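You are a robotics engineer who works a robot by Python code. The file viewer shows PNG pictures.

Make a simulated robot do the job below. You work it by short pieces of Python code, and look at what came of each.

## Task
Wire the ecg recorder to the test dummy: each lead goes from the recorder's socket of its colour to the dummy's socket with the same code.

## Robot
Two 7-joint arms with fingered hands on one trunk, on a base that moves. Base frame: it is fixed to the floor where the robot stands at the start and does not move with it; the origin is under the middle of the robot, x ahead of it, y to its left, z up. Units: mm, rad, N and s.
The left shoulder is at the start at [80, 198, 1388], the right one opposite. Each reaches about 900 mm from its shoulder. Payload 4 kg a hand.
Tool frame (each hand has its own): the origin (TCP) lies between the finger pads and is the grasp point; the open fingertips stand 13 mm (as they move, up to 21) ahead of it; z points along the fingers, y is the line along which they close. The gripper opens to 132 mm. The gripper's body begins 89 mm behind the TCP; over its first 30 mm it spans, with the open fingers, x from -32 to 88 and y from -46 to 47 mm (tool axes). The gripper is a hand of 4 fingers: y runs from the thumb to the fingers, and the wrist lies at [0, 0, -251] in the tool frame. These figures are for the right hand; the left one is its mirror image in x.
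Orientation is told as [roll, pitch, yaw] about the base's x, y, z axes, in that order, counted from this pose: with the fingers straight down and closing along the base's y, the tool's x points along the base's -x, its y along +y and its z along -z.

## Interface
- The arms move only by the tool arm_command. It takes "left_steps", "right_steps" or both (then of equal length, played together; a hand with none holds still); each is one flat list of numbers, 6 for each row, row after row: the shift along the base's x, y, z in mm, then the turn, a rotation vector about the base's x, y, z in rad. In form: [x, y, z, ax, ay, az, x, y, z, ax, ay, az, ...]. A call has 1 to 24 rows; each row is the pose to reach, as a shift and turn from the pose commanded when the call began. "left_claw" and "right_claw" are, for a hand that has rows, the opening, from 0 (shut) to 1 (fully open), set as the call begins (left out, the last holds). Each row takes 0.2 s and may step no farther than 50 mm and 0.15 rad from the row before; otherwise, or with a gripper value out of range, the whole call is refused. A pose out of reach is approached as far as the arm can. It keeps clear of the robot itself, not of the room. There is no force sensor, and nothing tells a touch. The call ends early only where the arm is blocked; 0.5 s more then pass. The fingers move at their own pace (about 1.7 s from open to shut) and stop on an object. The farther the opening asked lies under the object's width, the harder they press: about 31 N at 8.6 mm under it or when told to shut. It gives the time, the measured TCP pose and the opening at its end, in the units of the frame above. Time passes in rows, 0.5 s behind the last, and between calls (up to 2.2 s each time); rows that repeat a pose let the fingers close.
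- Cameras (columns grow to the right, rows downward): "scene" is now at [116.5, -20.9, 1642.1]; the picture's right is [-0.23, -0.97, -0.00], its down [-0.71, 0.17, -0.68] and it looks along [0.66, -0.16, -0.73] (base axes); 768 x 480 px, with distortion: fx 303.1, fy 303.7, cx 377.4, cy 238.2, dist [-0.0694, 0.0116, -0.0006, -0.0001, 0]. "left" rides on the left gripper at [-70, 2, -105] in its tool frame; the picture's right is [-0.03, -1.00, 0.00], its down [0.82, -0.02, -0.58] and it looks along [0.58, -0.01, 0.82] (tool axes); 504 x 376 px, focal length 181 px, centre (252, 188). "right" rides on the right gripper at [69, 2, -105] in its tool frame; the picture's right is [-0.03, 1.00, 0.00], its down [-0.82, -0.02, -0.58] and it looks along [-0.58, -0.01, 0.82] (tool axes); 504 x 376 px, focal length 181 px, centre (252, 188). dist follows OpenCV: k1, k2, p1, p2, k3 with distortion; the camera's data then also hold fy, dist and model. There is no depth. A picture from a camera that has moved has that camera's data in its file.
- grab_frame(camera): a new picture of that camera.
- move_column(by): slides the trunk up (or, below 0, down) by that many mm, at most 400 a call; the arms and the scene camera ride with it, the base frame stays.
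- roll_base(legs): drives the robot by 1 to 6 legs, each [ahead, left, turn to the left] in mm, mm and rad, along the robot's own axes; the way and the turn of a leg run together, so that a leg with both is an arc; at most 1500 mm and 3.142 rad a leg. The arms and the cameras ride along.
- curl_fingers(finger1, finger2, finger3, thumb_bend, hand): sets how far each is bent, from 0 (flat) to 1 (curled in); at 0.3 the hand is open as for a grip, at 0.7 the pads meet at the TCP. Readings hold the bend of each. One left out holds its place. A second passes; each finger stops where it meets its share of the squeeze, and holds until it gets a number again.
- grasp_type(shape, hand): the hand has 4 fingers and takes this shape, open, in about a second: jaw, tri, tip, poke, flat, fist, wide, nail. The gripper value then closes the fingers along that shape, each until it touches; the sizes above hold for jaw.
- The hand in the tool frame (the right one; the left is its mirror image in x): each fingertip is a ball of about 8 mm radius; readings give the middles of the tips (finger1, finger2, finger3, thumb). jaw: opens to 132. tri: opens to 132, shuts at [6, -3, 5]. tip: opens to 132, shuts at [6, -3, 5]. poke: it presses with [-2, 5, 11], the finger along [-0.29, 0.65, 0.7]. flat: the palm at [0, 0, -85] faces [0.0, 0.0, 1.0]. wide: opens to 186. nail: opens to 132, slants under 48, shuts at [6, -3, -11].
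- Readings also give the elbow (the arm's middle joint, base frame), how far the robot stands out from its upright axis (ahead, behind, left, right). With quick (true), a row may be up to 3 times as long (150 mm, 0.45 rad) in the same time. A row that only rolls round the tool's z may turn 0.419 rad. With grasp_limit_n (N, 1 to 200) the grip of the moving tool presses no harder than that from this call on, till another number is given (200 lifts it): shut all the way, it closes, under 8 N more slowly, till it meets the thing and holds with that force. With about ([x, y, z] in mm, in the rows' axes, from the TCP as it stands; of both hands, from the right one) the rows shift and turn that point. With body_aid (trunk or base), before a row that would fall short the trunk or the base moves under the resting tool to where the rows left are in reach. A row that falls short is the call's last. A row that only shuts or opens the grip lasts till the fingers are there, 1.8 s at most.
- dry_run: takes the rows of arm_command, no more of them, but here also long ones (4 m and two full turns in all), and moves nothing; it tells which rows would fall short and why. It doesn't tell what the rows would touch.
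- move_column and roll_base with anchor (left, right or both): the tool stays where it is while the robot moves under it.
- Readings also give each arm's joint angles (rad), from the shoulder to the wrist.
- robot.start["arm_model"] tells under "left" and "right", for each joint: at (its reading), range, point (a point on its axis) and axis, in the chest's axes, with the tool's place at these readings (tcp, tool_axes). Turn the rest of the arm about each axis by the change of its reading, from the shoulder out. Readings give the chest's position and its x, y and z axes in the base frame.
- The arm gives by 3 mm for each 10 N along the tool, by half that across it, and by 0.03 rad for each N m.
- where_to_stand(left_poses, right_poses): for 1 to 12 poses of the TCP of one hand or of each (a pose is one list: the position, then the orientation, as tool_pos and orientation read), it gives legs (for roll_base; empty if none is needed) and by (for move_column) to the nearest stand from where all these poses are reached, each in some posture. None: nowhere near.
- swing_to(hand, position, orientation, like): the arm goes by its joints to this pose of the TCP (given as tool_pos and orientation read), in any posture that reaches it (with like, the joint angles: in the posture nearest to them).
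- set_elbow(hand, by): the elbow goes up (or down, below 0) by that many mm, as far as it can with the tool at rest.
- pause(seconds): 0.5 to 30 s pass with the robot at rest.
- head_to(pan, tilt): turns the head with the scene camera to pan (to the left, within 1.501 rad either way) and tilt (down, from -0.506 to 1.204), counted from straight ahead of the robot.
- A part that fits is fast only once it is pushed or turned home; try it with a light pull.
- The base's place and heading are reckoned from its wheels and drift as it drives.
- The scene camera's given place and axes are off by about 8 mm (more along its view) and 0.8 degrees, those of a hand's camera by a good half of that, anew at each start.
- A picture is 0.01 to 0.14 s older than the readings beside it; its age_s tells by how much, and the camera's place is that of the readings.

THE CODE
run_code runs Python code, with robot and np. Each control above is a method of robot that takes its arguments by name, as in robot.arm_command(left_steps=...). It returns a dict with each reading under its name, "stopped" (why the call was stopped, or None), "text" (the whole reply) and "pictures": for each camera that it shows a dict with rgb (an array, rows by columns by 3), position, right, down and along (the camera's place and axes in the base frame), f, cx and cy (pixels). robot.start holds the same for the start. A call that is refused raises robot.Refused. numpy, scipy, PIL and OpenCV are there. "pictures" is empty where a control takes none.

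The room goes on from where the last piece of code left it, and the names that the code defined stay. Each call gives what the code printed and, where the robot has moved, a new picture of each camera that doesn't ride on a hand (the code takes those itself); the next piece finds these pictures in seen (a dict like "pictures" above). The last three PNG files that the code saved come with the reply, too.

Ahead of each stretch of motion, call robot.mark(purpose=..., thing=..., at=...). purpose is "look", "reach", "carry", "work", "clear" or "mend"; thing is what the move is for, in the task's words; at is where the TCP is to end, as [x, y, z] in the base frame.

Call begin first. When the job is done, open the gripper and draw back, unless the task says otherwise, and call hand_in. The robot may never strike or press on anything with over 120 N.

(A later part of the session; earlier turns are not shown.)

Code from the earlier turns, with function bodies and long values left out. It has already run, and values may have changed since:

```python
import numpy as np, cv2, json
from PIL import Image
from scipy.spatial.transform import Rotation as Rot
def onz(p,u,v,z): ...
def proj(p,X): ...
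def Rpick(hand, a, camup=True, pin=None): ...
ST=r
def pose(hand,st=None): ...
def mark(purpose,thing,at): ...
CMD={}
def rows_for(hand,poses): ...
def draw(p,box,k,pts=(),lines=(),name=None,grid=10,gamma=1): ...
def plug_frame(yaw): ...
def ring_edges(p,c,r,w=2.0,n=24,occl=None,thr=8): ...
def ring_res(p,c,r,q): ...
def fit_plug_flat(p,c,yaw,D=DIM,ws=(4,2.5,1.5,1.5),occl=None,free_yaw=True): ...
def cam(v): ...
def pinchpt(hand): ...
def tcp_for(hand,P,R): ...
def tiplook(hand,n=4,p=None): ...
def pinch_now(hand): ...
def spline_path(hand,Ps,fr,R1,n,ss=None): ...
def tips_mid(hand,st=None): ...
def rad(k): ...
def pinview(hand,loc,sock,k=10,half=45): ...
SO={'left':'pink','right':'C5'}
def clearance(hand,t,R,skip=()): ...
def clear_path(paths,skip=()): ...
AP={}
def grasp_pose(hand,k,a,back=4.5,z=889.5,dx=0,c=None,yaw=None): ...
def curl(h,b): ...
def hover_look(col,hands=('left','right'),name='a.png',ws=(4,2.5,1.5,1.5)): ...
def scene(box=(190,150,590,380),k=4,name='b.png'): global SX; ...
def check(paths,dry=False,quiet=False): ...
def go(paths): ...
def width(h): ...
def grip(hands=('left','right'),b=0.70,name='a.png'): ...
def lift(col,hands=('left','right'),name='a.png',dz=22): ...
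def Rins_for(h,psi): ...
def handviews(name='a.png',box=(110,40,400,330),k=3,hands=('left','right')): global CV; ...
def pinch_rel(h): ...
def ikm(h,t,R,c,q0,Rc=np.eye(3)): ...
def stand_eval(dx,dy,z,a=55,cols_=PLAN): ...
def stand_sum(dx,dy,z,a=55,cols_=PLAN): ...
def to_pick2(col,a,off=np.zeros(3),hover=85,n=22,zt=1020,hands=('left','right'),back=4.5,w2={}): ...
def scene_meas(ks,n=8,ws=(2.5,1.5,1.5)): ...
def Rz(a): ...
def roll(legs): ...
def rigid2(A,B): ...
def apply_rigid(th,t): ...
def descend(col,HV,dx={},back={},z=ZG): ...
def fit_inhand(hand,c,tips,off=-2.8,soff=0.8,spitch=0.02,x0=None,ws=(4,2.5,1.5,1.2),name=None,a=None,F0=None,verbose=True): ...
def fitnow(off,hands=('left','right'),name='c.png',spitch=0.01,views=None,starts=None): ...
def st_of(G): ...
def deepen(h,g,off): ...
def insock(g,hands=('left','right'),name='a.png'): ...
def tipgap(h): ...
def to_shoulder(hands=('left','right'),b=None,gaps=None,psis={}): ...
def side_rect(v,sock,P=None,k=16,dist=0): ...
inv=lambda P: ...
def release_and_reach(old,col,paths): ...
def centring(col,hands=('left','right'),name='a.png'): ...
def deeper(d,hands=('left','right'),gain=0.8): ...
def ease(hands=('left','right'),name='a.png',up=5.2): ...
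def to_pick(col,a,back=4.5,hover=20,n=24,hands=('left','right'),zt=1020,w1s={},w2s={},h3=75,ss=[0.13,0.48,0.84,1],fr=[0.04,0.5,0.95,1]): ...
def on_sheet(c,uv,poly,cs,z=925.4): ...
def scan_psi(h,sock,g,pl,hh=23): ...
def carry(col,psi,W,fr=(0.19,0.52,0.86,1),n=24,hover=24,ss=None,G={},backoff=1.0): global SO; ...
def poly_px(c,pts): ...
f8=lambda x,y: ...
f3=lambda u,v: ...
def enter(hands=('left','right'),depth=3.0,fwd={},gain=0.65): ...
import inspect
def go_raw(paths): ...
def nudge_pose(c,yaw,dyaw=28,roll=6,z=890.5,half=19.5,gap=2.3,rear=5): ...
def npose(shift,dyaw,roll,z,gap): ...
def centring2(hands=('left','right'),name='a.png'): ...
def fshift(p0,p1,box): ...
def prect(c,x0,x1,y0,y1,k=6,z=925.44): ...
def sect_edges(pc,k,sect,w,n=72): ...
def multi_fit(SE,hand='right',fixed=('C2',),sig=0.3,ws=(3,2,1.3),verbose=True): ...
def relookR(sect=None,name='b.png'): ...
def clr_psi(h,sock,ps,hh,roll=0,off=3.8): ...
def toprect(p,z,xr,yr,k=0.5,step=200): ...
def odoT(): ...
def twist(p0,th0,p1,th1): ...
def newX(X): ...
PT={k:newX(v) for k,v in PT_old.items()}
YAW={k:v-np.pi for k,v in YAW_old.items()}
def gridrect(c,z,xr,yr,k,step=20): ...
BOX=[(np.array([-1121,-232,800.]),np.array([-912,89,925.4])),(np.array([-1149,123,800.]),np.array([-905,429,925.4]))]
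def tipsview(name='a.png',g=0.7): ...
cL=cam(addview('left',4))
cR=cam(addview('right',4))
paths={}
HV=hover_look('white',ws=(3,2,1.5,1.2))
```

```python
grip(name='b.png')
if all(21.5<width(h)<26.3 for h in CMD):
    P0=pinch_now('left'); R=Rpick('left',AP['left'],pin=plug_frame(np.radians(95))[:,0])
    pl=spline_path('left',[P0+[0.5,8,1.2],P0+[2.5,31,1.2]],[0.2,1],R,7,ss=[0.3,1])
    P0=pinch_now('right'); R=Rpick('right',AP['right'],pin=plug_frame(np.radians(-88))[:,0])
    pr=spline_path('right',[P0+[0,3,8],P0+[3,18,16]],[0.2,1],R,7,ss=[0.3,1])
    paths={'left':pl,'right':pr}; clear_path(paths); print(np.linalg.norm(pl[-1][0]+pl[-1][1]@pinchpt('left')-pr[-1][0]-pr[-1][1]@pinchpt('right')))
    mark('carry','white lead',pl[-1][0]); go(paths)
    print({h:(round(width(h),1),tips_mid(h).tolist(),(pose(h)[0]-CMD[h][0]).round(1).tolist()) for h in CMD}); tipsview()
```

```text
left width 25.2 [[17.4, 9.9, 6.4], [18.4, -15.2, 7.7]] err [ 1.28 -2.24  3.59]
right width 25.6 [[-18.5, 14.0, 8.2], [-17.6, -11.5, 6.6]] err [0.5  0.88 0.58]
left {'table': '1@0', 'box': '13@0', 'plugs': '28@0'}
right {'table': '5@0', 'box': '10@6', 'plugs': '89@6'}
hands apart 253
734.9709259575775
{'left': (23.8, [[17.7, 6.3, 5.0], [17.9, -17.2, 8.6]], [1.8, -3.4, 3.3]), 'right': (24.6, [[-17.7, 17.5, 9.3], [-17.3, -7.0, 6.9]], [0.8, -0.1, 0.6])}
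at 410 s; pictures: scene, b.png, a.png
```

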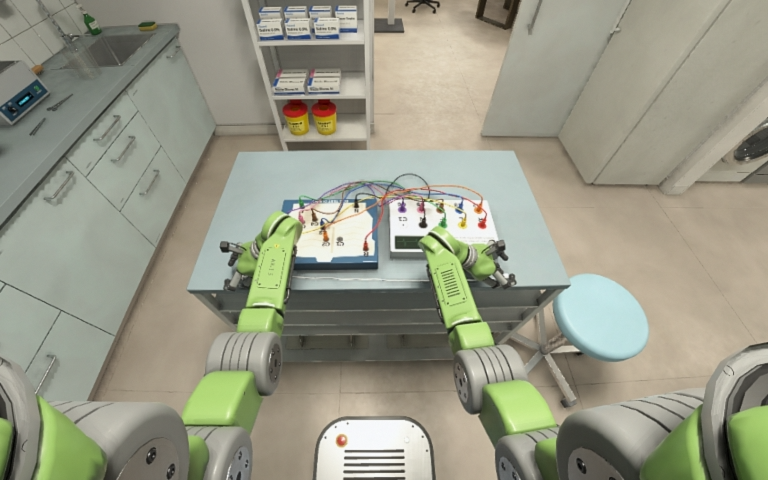

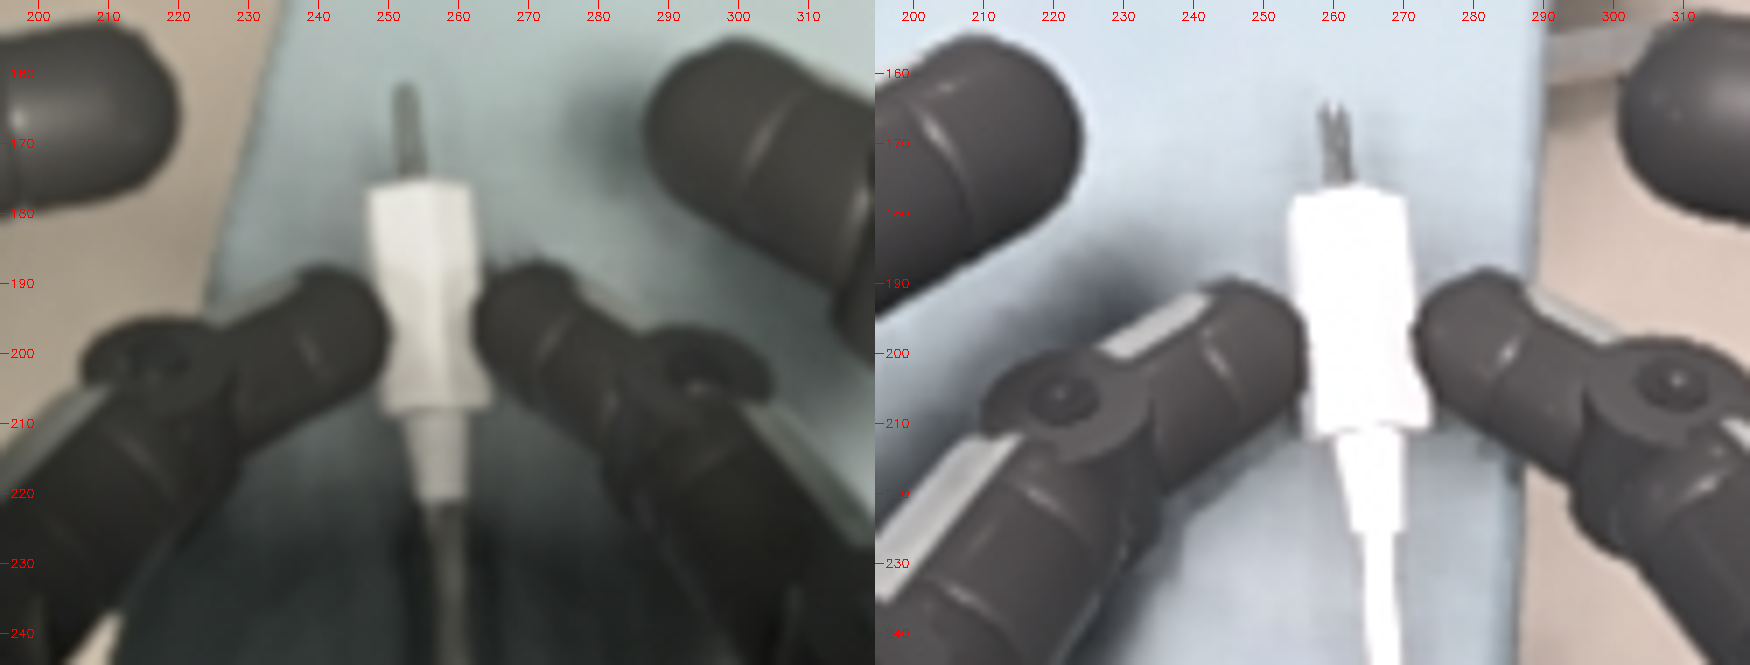

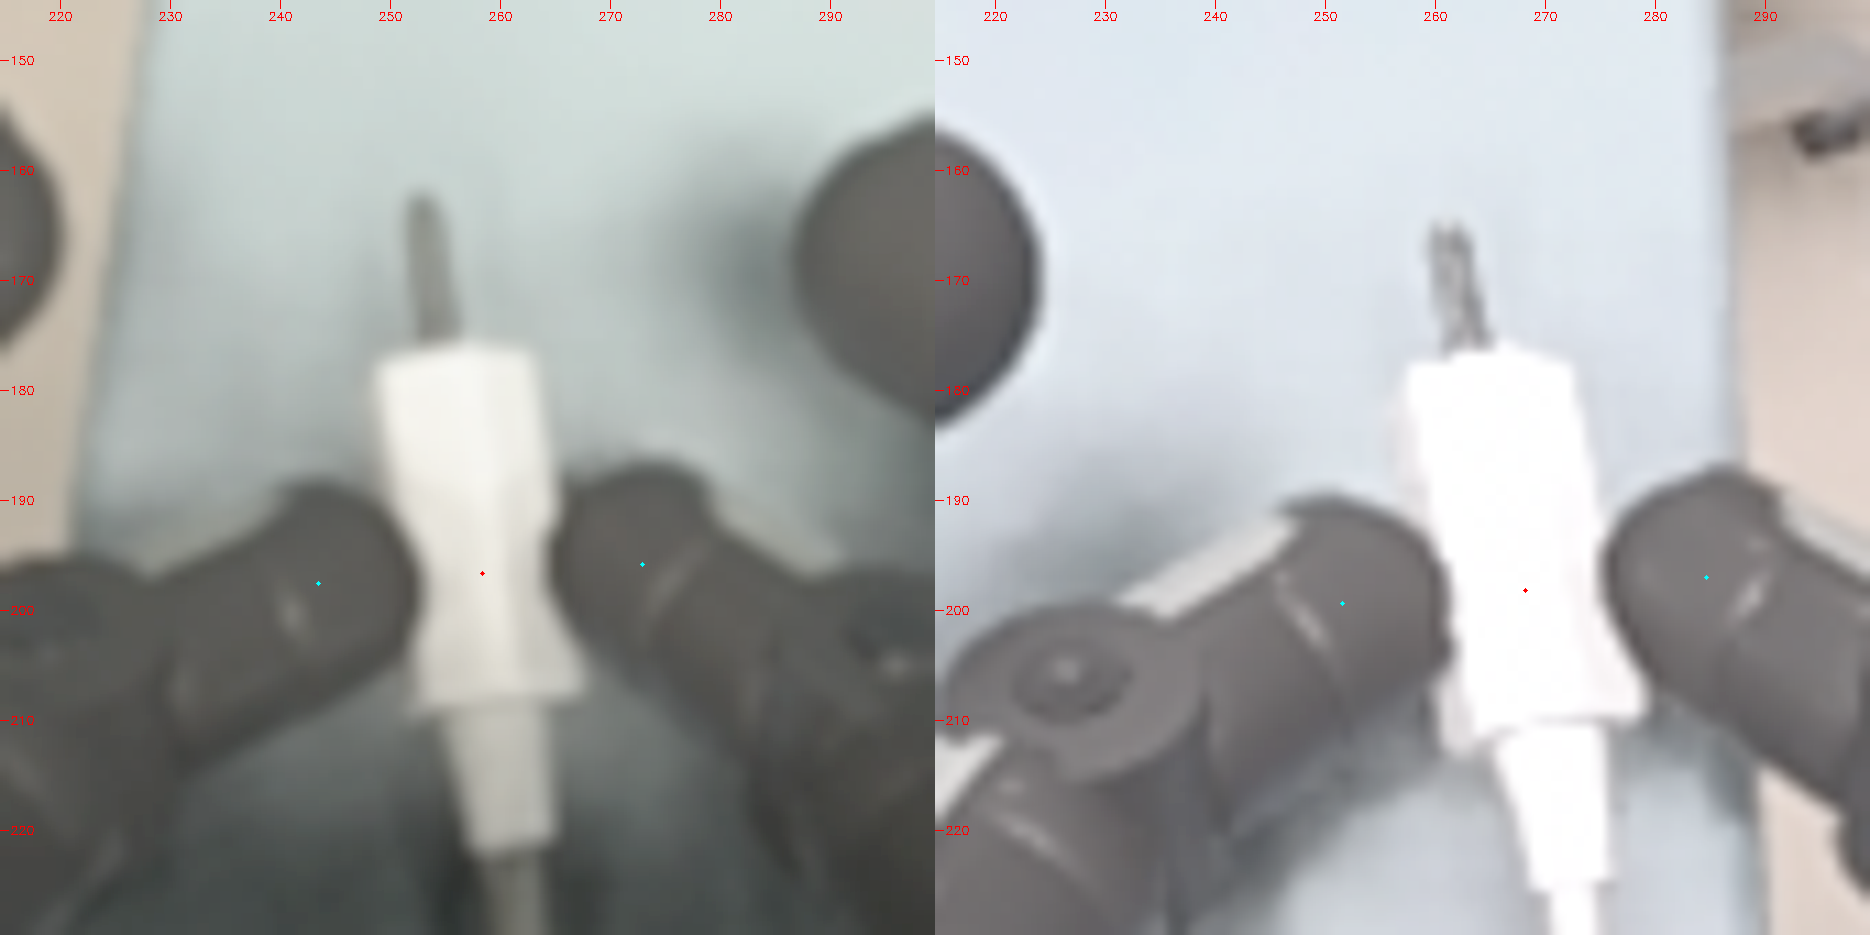

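```python
mark('reach','plug of the white lead',CMD['left'][0]); curl('left',0.64)
h='left'; c=tiplook(h); best=None
for s_ in (-7,-5,-3):
    for y_ in (0,0.1,0.2):
        for r_ in (0,0.5):
            try: g=fit_inhand(h,c,tips_mid(h),off=-3.3,soff=0.2,spitch=0.01,a=AP[h],x0=np.array([4,s_,-3.3,0,y_,r_]),verbose=False)
            except Exception: continue
            if best is None or g['score']>best['score']: best=g
g=best; Image.fromarray(g['im']).save('a.png'); t,R=pose(h); cw=t+R@g['c']; yw=np.arctan2(*(R@g['F'][:,0])[[1,0]])
print(g['x'][:3],np.degrees(g['x'][3:]),cw,np.degrees(yw),tips_mid(h).tolist(),t-CMD[h][0])
P,R2=grasp_pose(h,None,np.radians(57),5,889,0,cw,yw); print(clearance(h,tcp_for(h,P,R2),R2))
```

```text
[ 3.01 -2.91 -3.32] [ 0.49  0.58 49.86] [-1173.69   519.85   888.6 ] 95.35617505684087 [[18.6, 18.2, 5.2], [18.4, -18.6, 4.6]] [ 1.62 -1.59  2.19]
{'table': np.float64(0.7000000000000455), 'box': np.float64(5.026305555489216), 'plugs': np.float64(17.362275333464545)}
at 411 s; pictures: scene, a.png
```

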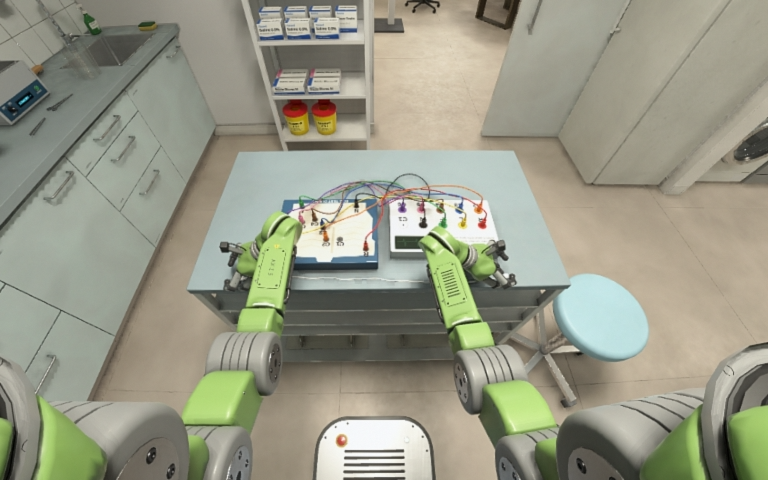

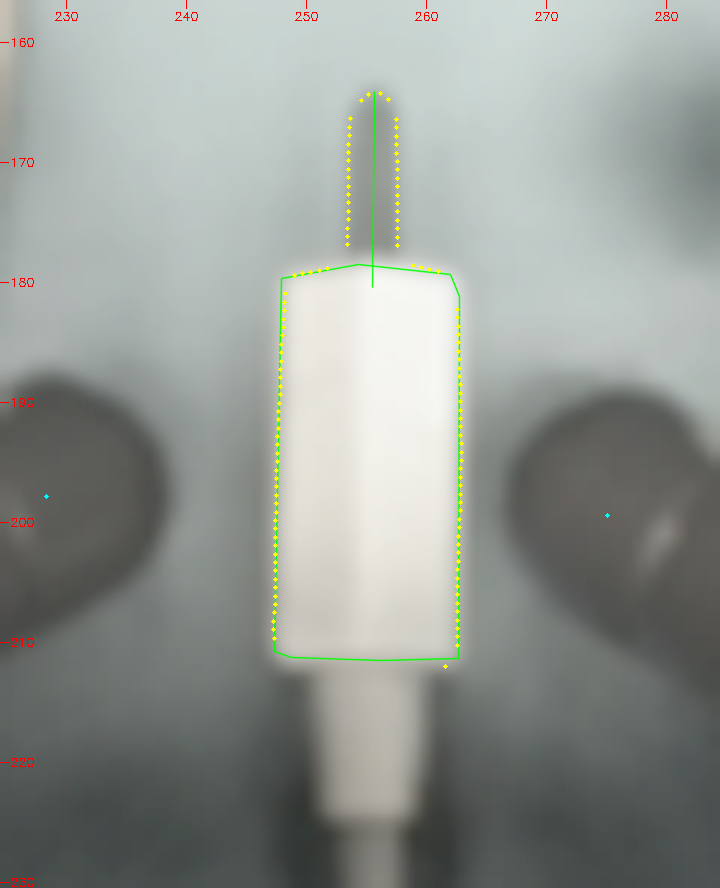

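```python
AP['left']=np.radians(57); P,R2=grasp_pose('left',None,AP['left'],5,889.3,0,cw+[0,0.5,0],yw); P=P-[1.4,-1.4,0.3]
P0=pinch_now('left'); paths={'left':spline_path('left',[(P0+P)/2+[0,0,2.5],P],[0.6,1],R2,5,ss=[0.5,1])}
clear_path(paths); mark('reach','plug of the white lead',paths['left'][-1][0]); go(paths)
centring2(('left',)); print(pose('left')[0]-CMD['left'][0],width('right'))
```

```text
left {'table': '1@4', 'box': '5@4', 'plugs': '19@4'}
left [ 5.42  0.26 -3.37] [ 0.9   0.48 49.59] y in tool 0.16 pinch [-1172.72   514.52   890.06]
[ 2.04 -2.3   1.08] 24.62051989702898
at 413 s; pictures: scene, a.png
```

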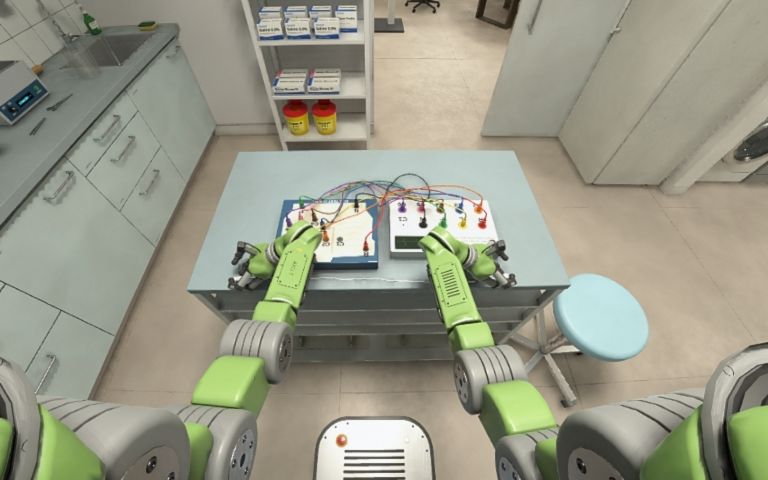

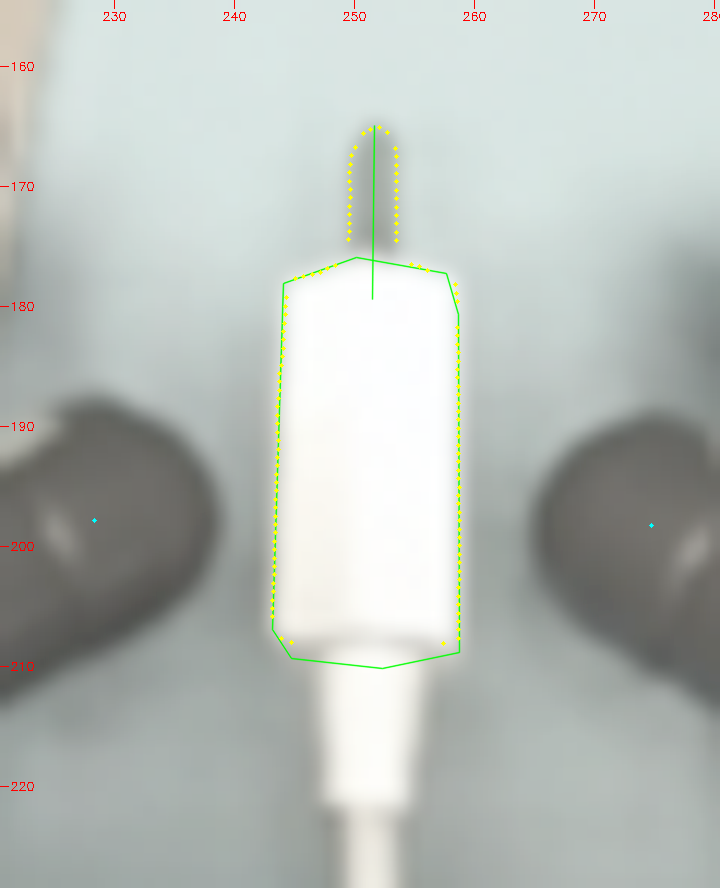

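```python
grip(('left',),name='b.png')
if 21.5<width('left')<26.3:
    GST=ST; lift('white',('left',))
    G=fitnow({'left':-3.7,'right':-3.3})
    print(tips_mid('right').tolist())
    scan_psi('left','C1',G['left'],list(range(-20,71,5))); scan_psi('right','white',G['right'],range(-30,31,10))
```

```text
left width 24.0 [[17.8, 11.9, 6.6], [17.9, -12.1, 7.6]] err [ 1.52 -1.8   2.38]
left width 24.0 [[17.8, 11.9, 6.6], [17.9, -12.1, 7.6]]
left [ 5.41  0.15 -3.7 ] [ 0.3   0.17 50.92] tip [ 3.72  0.14 35.95] px [252.09 163.57] score 51
right [ 4.32 -0.42 -3.29] [ 0.16  9.43 14.48] tip [-3.74  0.61 35.49] px [260.38 164.1 ] score 51
[[-17.7, 17.5, 9.3], [-17.3, -7.0, 6.9]]
left -20 box 11.8 plugs 2.1 ik 0 J4 0.84 margin 47
left -15 box 11.8 plugs 2.3 ik 0 J4 0.84 margin 48
left -10 box 11.8 plugs 2.8 ik 0 J4 0.84 margin 50
left -5 box 11.8 plugs 3.8 ik 0 J4 0.83 margin 52
left 0 box 11.8 plugs 5.1 ik 0 J4 0.81 margin 54
left 5 box 11.8 plugs 6.6 ik 0 J4 0.78 margin 56
left 10 box 11.8 plugs 5.5 ik 0 J4 0.76 margin 58
left 15 box 11.8 plugs 1.8 ik 0 J4 0.72 margin 60
left 20 box 11.8 plugs 0.1 ik 0 J4 0.68 margin 62
left 25 box 11.8 plugs 1.0 ik 0 J4 0.64 margin 63
left 30 box 11.8 plugs 4.1 ik 0 J4 0.60 margin 64
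left 35 box 11.8 plugs 8.1 ik 0 J4 0.55 margin 64
left 40 box 11.8 plugs 13.2 ik 0 J4 0.50 margin 65
left 45 box 11.8 plugs 18.2 ik 0 J4 0.44 margin 65
left 50 box 11.8 plugs 22.0 ik 0 J4 0.39 margin 64
left 55 box 11.8 plugs 23.5 ik 0 J4 0.33 margin 64
left 60 box 11.8 plugs 25.1 ik 0 J4 0.28 margin 64
left 65 box 11.8 plugs 26.6 ik 0 J4 0.22 margin 64
left 70 box 11.8 plugs 28.1 ik 0 J4 0.17 margin 64
right -30 box 6.7 plugs 26.6 ik 0 J4 0.52 margin 64
right -20 box 6.7 plugs 20.3 ik 0 J4 0.57 margin 61
right -10 box 6.7 plugs 13.2 ik 0 J4 0.60 margin 59
right 0 box 6.7 plugs 7.1 ik 0 J4 0.60 margin 58
right 10 box 6.7 plugs 3.3 ik 0 J4 0.57 margin 59
right 20 box 6.7 plugs 3.0 ik 0 J4 0.53 margin 63
right 30 box 6.7 plugs 4.5 ik 0 J4 0.47 margin 71
at 415 s; pictures: scene, b.png, a.png, c.png
```

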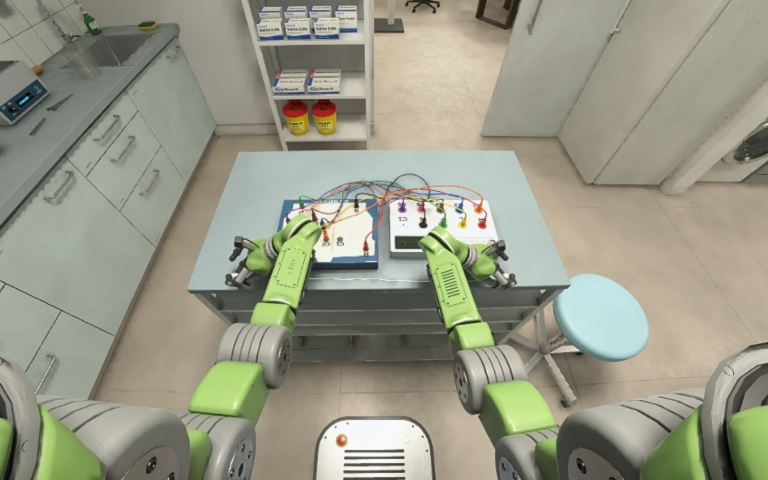

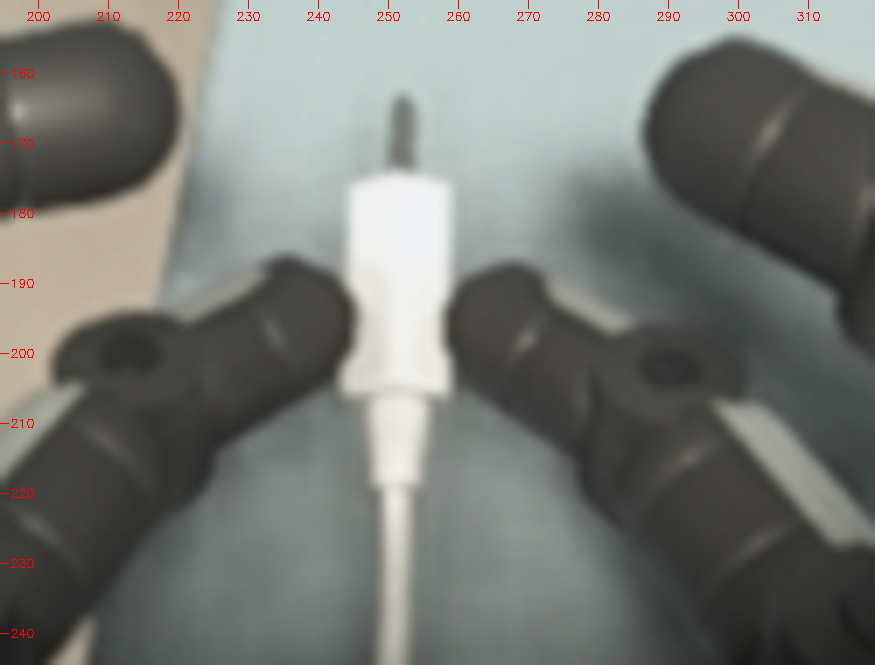

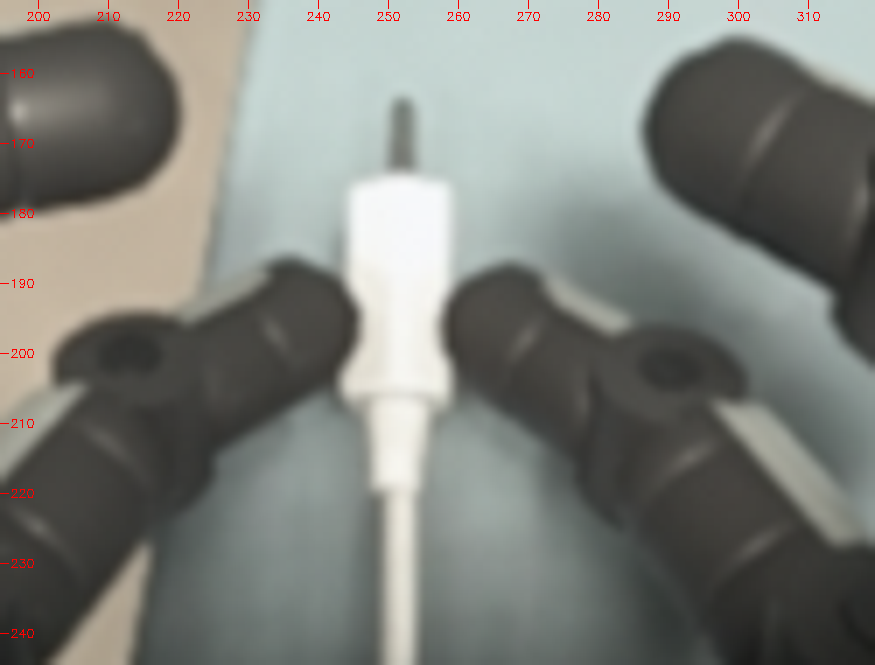

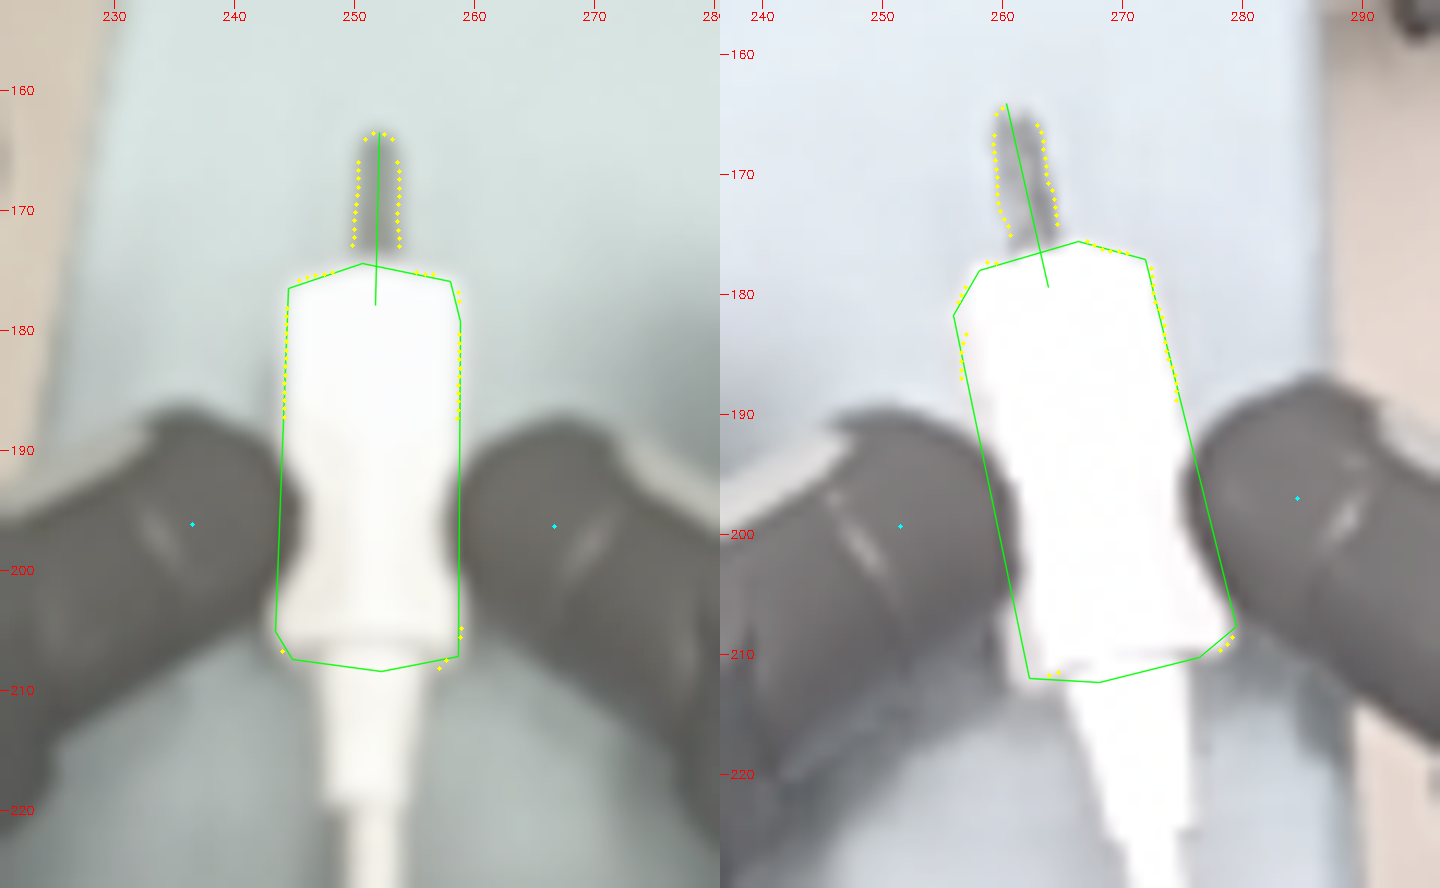

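```python
def carry2(SO_,psi,W,G,fr=(0.19,0.54,0.9,1),n=24,hover=24,ss=None,backoff=1.0):
    global SO
    SO=SO_; paths={}
    for h in psi:
        R=Rins_for(h,psi[h]); d=np.array([np.cos(np.radians(psi[h])),np.sin(np.radians(psi[h])),0])
        e=R@G[h]['F'][:,0]; ax=np.cross(e,[0,0,-1.]); R=Rot.from_rotvec(ax/np.linalg.norm(ax)*np.arcsin(np.linalg.norm(ax))).as_matrix()@R
        P=PT['s_'+SO[h]]+[0,0,hover]-d*backoff+R@(pinchpt(h)-G[h]['tip'])
        paths[h]=spline_path(h,list(W[h])+[P],list(fr),R,n,ss)
    return paths
W={'left':[[-1170,472,1000],[-1128,335,1055],[-1078,246,1018]],'right':[[-1180,-178,995],[-1108,-48,1055],[-1030,36,1018]]}
for pl_,pr_ in ((4,-6),(0,-3)):
    paths=carry2({'left':'C1','right':'white'},{'left':pl_,'right':pr_},W,G)
    clear_path(paths); print(check(paths,True))
    print(robot.dry_run(**{h+'_steps':rows_for(h,[paths[h][-1],(paths[h][-1][0]+[0,0,-32],paths[h][-1][1])]) for h in paths})['text'].split('\n')[0])
    print([(paths[h][-1][0]+paths[h][-1][1]@[0,0,-251]).round(0) for h in paths])
print([round(float(np.linalg.norm((a[0]+a[1]@pinchpt('left'))-(b[0]+b[1]@pinchpt('right'))))) for a,b in zip(paths['left'],paths['right'])])
```

```text
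left {'table': '40@0', 'box': '42@0', 'plugs': '29@23'}
right {'table': '34@0', 'box': '19@0', 'plugs': '33@23'}
hands apart 67
left 24 step 29 0.146 ik 0.4 min [-0.29 -0.26  0.75  0.68 -0.27 -2.54 -2.26] max [-0.05  0.06  1.31  1.02  0.57 -1.52 -0.75] end [-0.29 -0.26  1.05  1.02  0.23 -1.52 -0.75] | trunk margin 57 row 22
right 24 step 31 0.160 ik 0.4 min [-0.18 -0.08  0.71  0.73 -0.33 -2.53 -2.41] max [-0.09  0.07  1.17  0.96  0.64 -1.42 -0.84] end [-0.18 -0.04  0.88  0.96  0.39 -1.42 -0.84] | trunk margin 59 row 6
every row is in reach
False
every row is in reach
[array([-1223.,   223.,  1189.]), array([-1177.,    24.,  1185.])]
left {'table': '40@0', 'box': '42@0', 'plugs': '29@23'}
right {'table': '34@0', 'box': '19@0', 'plugs': '32@23'}
hands apart 74
left 24 step 29 0.144 ik 0.4 min [-0.26 -0.28  0.75  0.68 -0.27 -2.54 -2.26] max [-0.05  0.06  1.32  1.04  0.59 -1.51 -0.85] end [-0.26 -0.28  1.06  1.04  0.28 -1.51 -0.85] | trunk margin 56 row 23
right 24 step 31 0.158 ik 0.4 min [-0.17 -0.08  0.71  0.73 -0.33 -2.53 -2.41] max [-0.09  0.07  1.17  0.96  0.65 -1.42 -0.92] end [-0.16 -0.04  0.88  0.96  0.44 -1.42 -0.92] | trunk margin 59 row 6
every row is in reach
False
every row is in reach
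[array([-1224.,   234.,  1189.]), array([-1176.,    16.,  1185.])]
[728, 720, 706, 690, 671, 650, 621, 578, 527, 474, 424, 384, 348, 311, 276, 247, 226, 215, 211, 207, 204, 202, 200, 200]
at 415 s; pictures: scene
```

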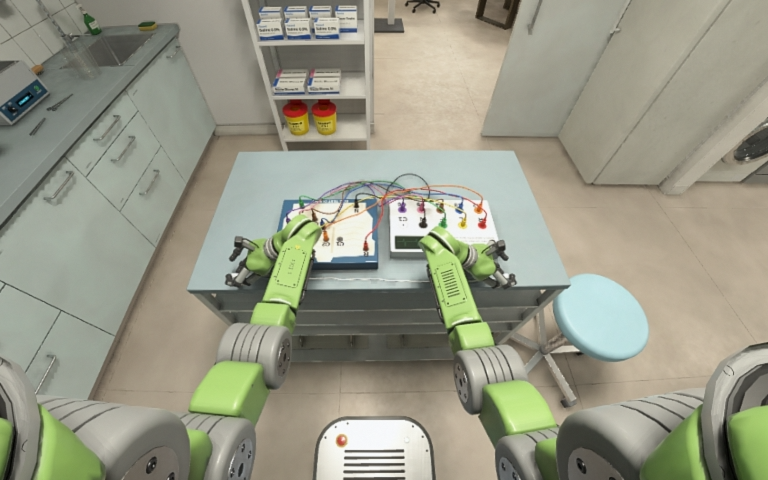

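```python
for fr in ((0.22,0.52,0.84,1),(0.24,0.52,0.81,1),(0.25,0.52,0.79,1)):
    paths=carry2({'left':'C1','right':'white'},{'left':4,'right':-6},W,G,fr=fr); ok=check(paths,quiet=True)
    if ok: break
clear_path(paths); print(fr,ok)
if ok:
    mark('carry','white lead',paths['left'][-1][0]); go(paths)
    print({h:round(width(h),1) for h in CMD})
    handviews(); scene((250,130,520,340),6)
```

```text
left {'table': '39@0', 'box': '43@23', 'plugs': '29@23'}
right {'table': '33@0', 'box': '19@0', 'plugs': '33@23'}
hands apart 67
(0.22, 0.52, 0.84, 1) True
{'left': 24.0, 'right': 24.6}
at 420 s; pictures: scene, a.png, b.png
```

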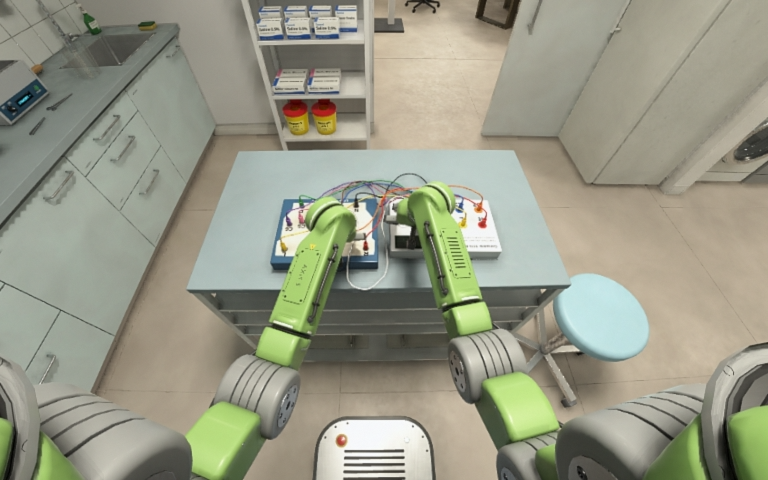

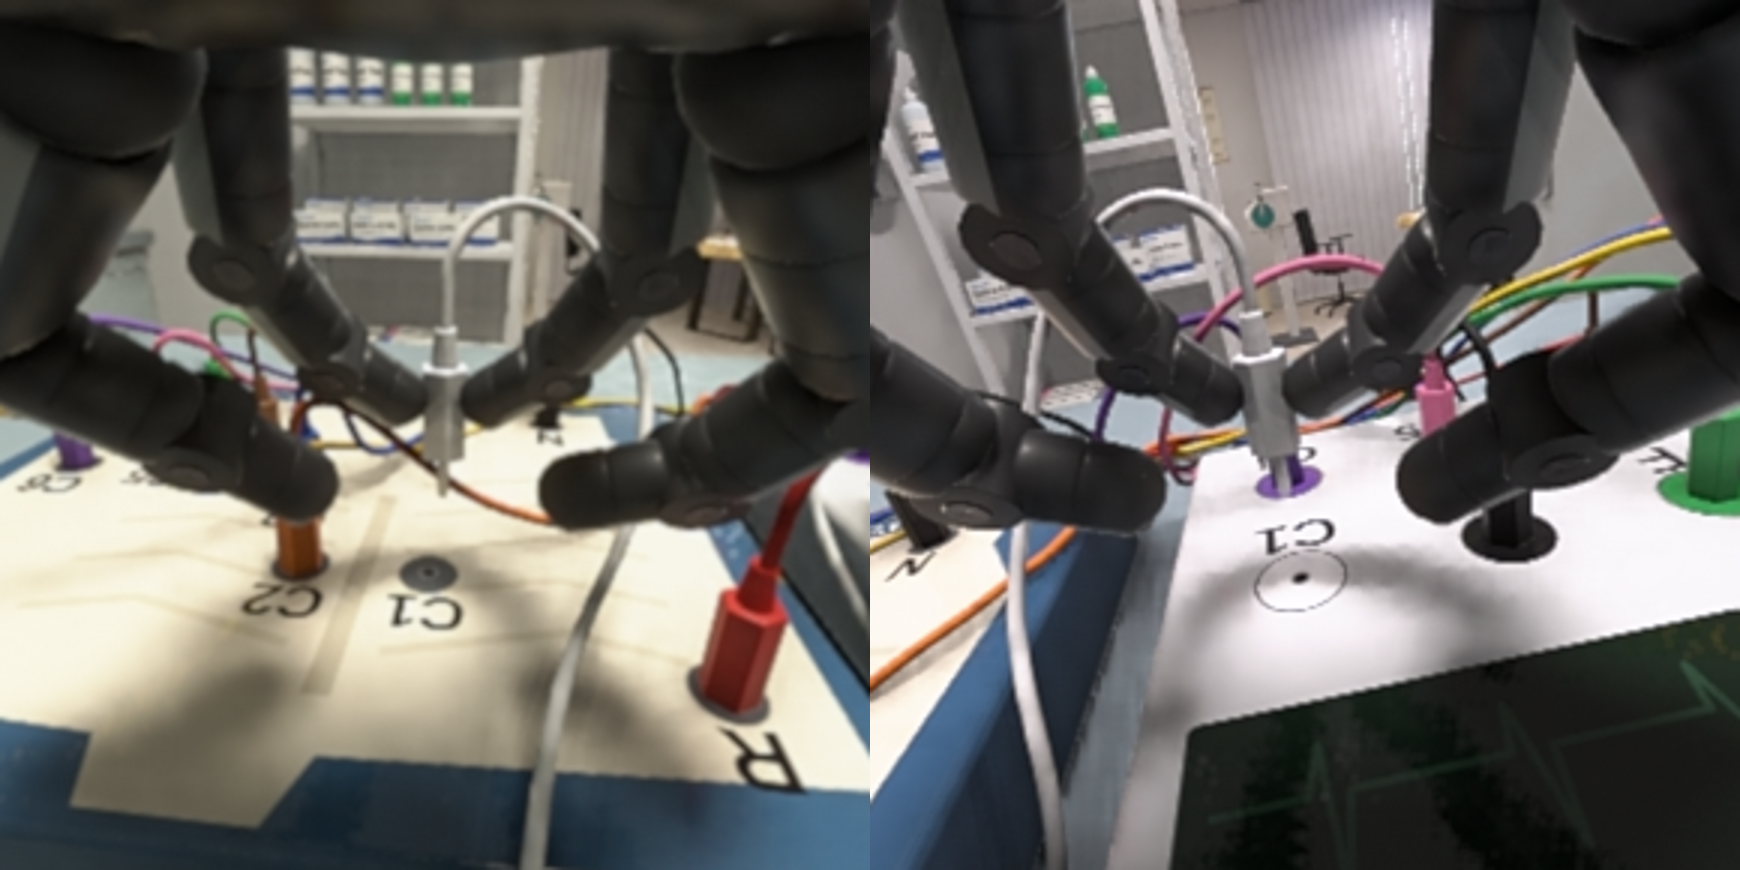

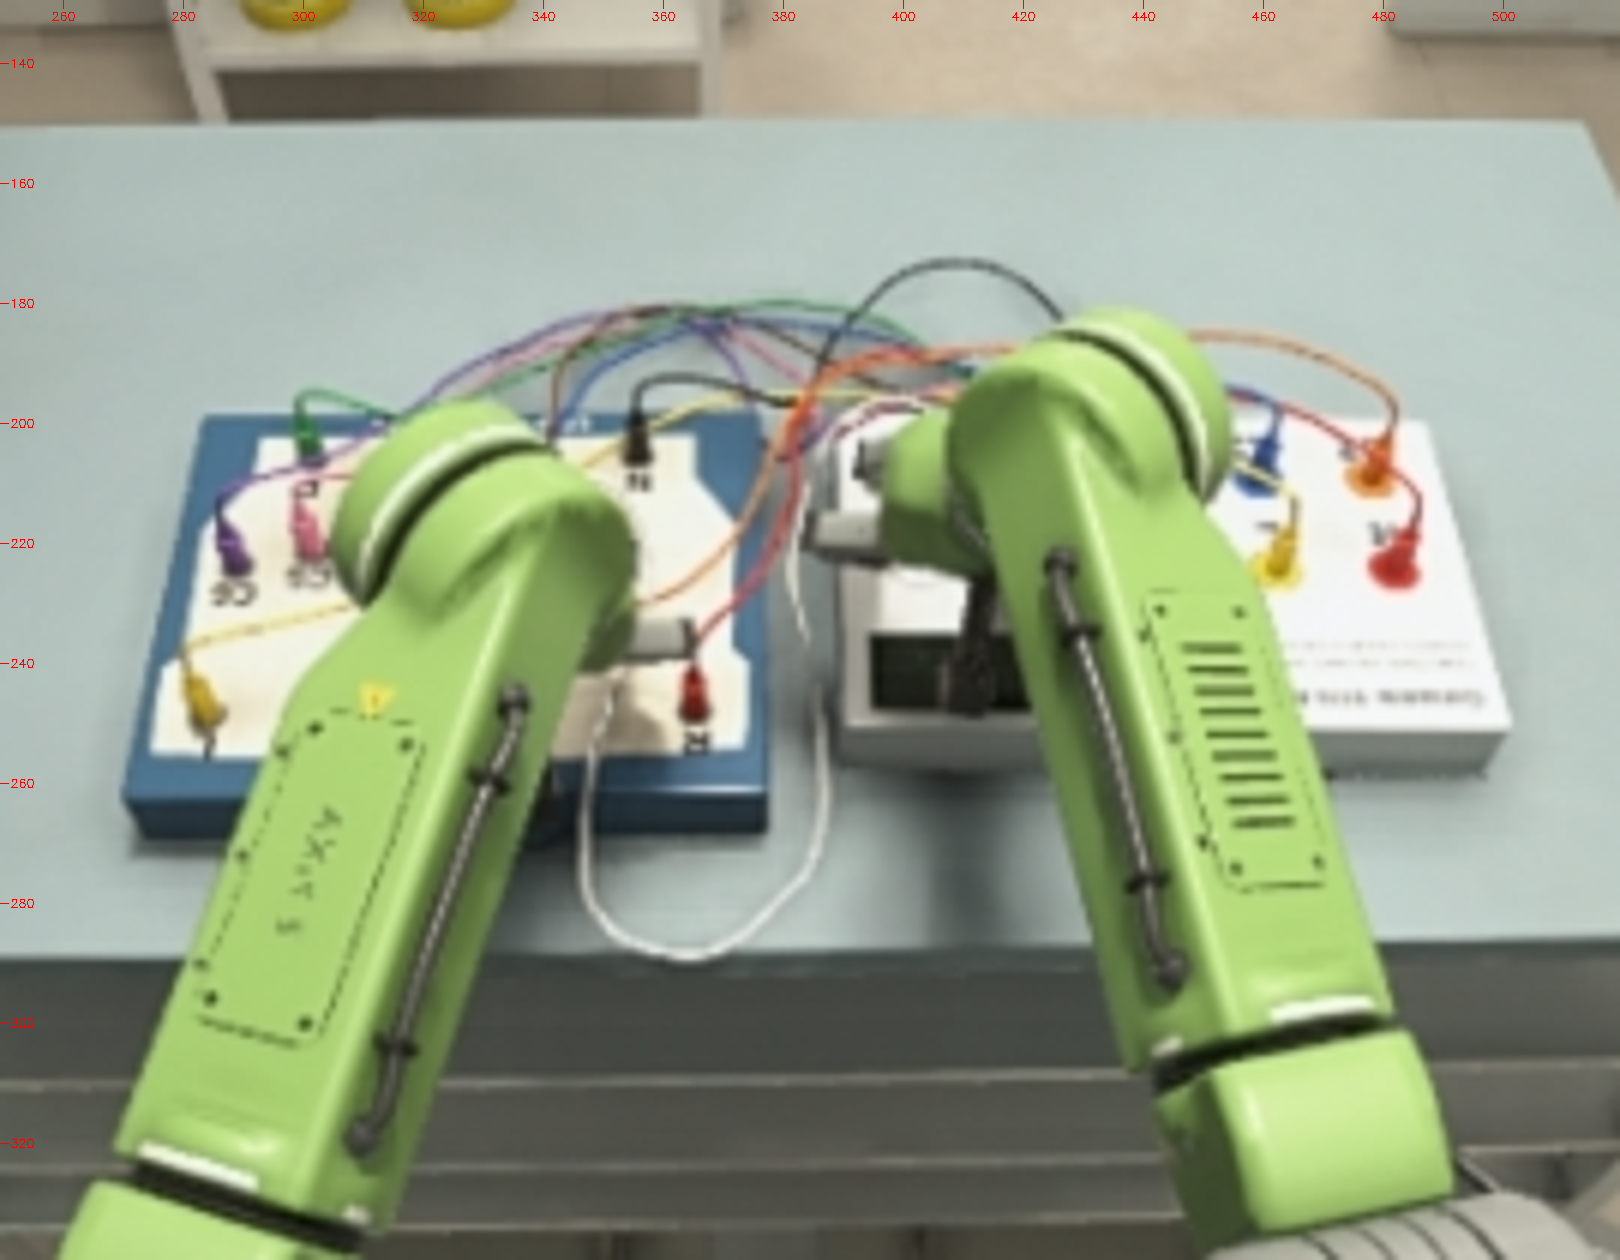

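```python
cL=cam(CV['left']); cR=cam(CV['right'])
def rawcrop(c,box,k): return draw(c,box,k,[],[],gamma=0.8)
def blob(c,uv,r=3):
    g=cv2.GaussianBlur(c['rgb'].astype(np.float32).mean(2),(0,0),0.5); x,y=int(round(uv[0])),int(round(uv[1])); p=g[y-r:y+r+1,x-r:x+r+1]; w=np.maximum(np.median(p)*0.5+p.min()*0.5-p,0); ys,xs=np.mgrid[y-r:y+r+1,x-r:x+r+1]
    return np.array([(w*xs).sum(),(w*ys).sum()])/w.sum()
uL=blob(cL,(257,138.7),2); uR=blob(cR,(256.3,137))
sL=onz(cL,*uL,925.44)-PT['s_C1']; sR=onz(cR,*uR,925.4)-PT['s_white']; print(uL,sL,uR,sR,rad('white'),rad('black'))
G2=fitnow({'left':-3.7,'right':-3.3},views=CV,starts={'left':[(5.4,0.15,0,0.9),(5.4,0.15,0,0)],'right':[(4.3,s_,y_,r_) for s_ in(-0.4,0.3) for y_ in (0.13,0.16) for r_ in (0.25,0)]},name='a.png')
Image.fromarray(np.hstack([draw(cL,(135,80,325,180),5,[(proj(cL,[PT['s_'+k]+sL for k in('C1','C2','R')]),(0,255,0))],[],gamma=0.8),draw(cR,(110,100,300,200),5,[(proj(cR,[PT['s_'+k]+sR for k in('white','black','purple','green')]),(0,255,0))],[],gamma=0.8)])).save('b.png')
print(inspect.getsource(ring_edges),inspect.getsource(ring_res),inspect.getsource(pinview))
```

```text
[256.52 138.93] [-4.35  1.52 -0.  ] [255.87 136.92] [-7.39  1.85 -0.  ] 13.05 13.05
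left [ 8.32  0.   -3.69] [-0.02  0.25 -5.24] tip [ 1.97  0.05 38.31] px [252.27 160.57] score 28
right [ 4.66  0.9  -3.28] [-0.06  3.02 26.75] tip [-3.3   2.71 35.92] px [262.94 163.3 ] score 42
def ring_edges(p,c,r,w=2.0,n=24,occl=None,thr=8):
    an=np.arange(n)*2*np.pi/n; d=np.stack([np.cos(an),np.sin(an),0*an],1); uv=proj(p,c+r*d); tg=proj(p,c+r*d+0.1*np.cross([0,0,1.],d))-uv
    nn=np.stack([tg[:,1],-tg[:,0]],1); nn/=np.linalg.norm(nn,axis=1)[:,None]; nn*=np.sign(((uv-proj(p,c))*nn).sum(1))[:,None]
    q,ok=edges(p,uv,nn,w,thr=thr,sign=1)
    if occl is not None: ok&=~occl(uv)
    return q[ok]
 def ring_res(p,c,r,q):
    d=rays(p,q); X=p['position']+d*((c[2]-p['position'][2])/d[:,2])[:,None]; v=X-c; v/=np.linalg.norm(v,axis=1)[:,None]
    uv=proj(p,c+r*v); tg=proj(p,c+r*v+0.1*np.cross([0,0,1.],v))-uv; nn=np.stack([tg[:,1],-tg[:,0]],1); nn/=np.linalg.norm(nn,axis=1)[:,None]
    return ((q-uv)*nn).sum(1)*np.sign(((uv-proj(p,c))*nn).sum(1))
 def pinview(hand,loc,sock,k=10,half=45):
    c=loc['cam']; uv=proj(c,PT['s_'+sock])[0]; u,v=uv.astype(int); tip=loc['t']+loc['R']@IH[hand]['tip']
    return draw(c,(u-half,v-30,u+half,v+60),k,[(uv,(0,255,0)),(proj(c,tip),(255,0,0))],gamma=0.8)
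at 420 s; pictures: a.png, b.png
```

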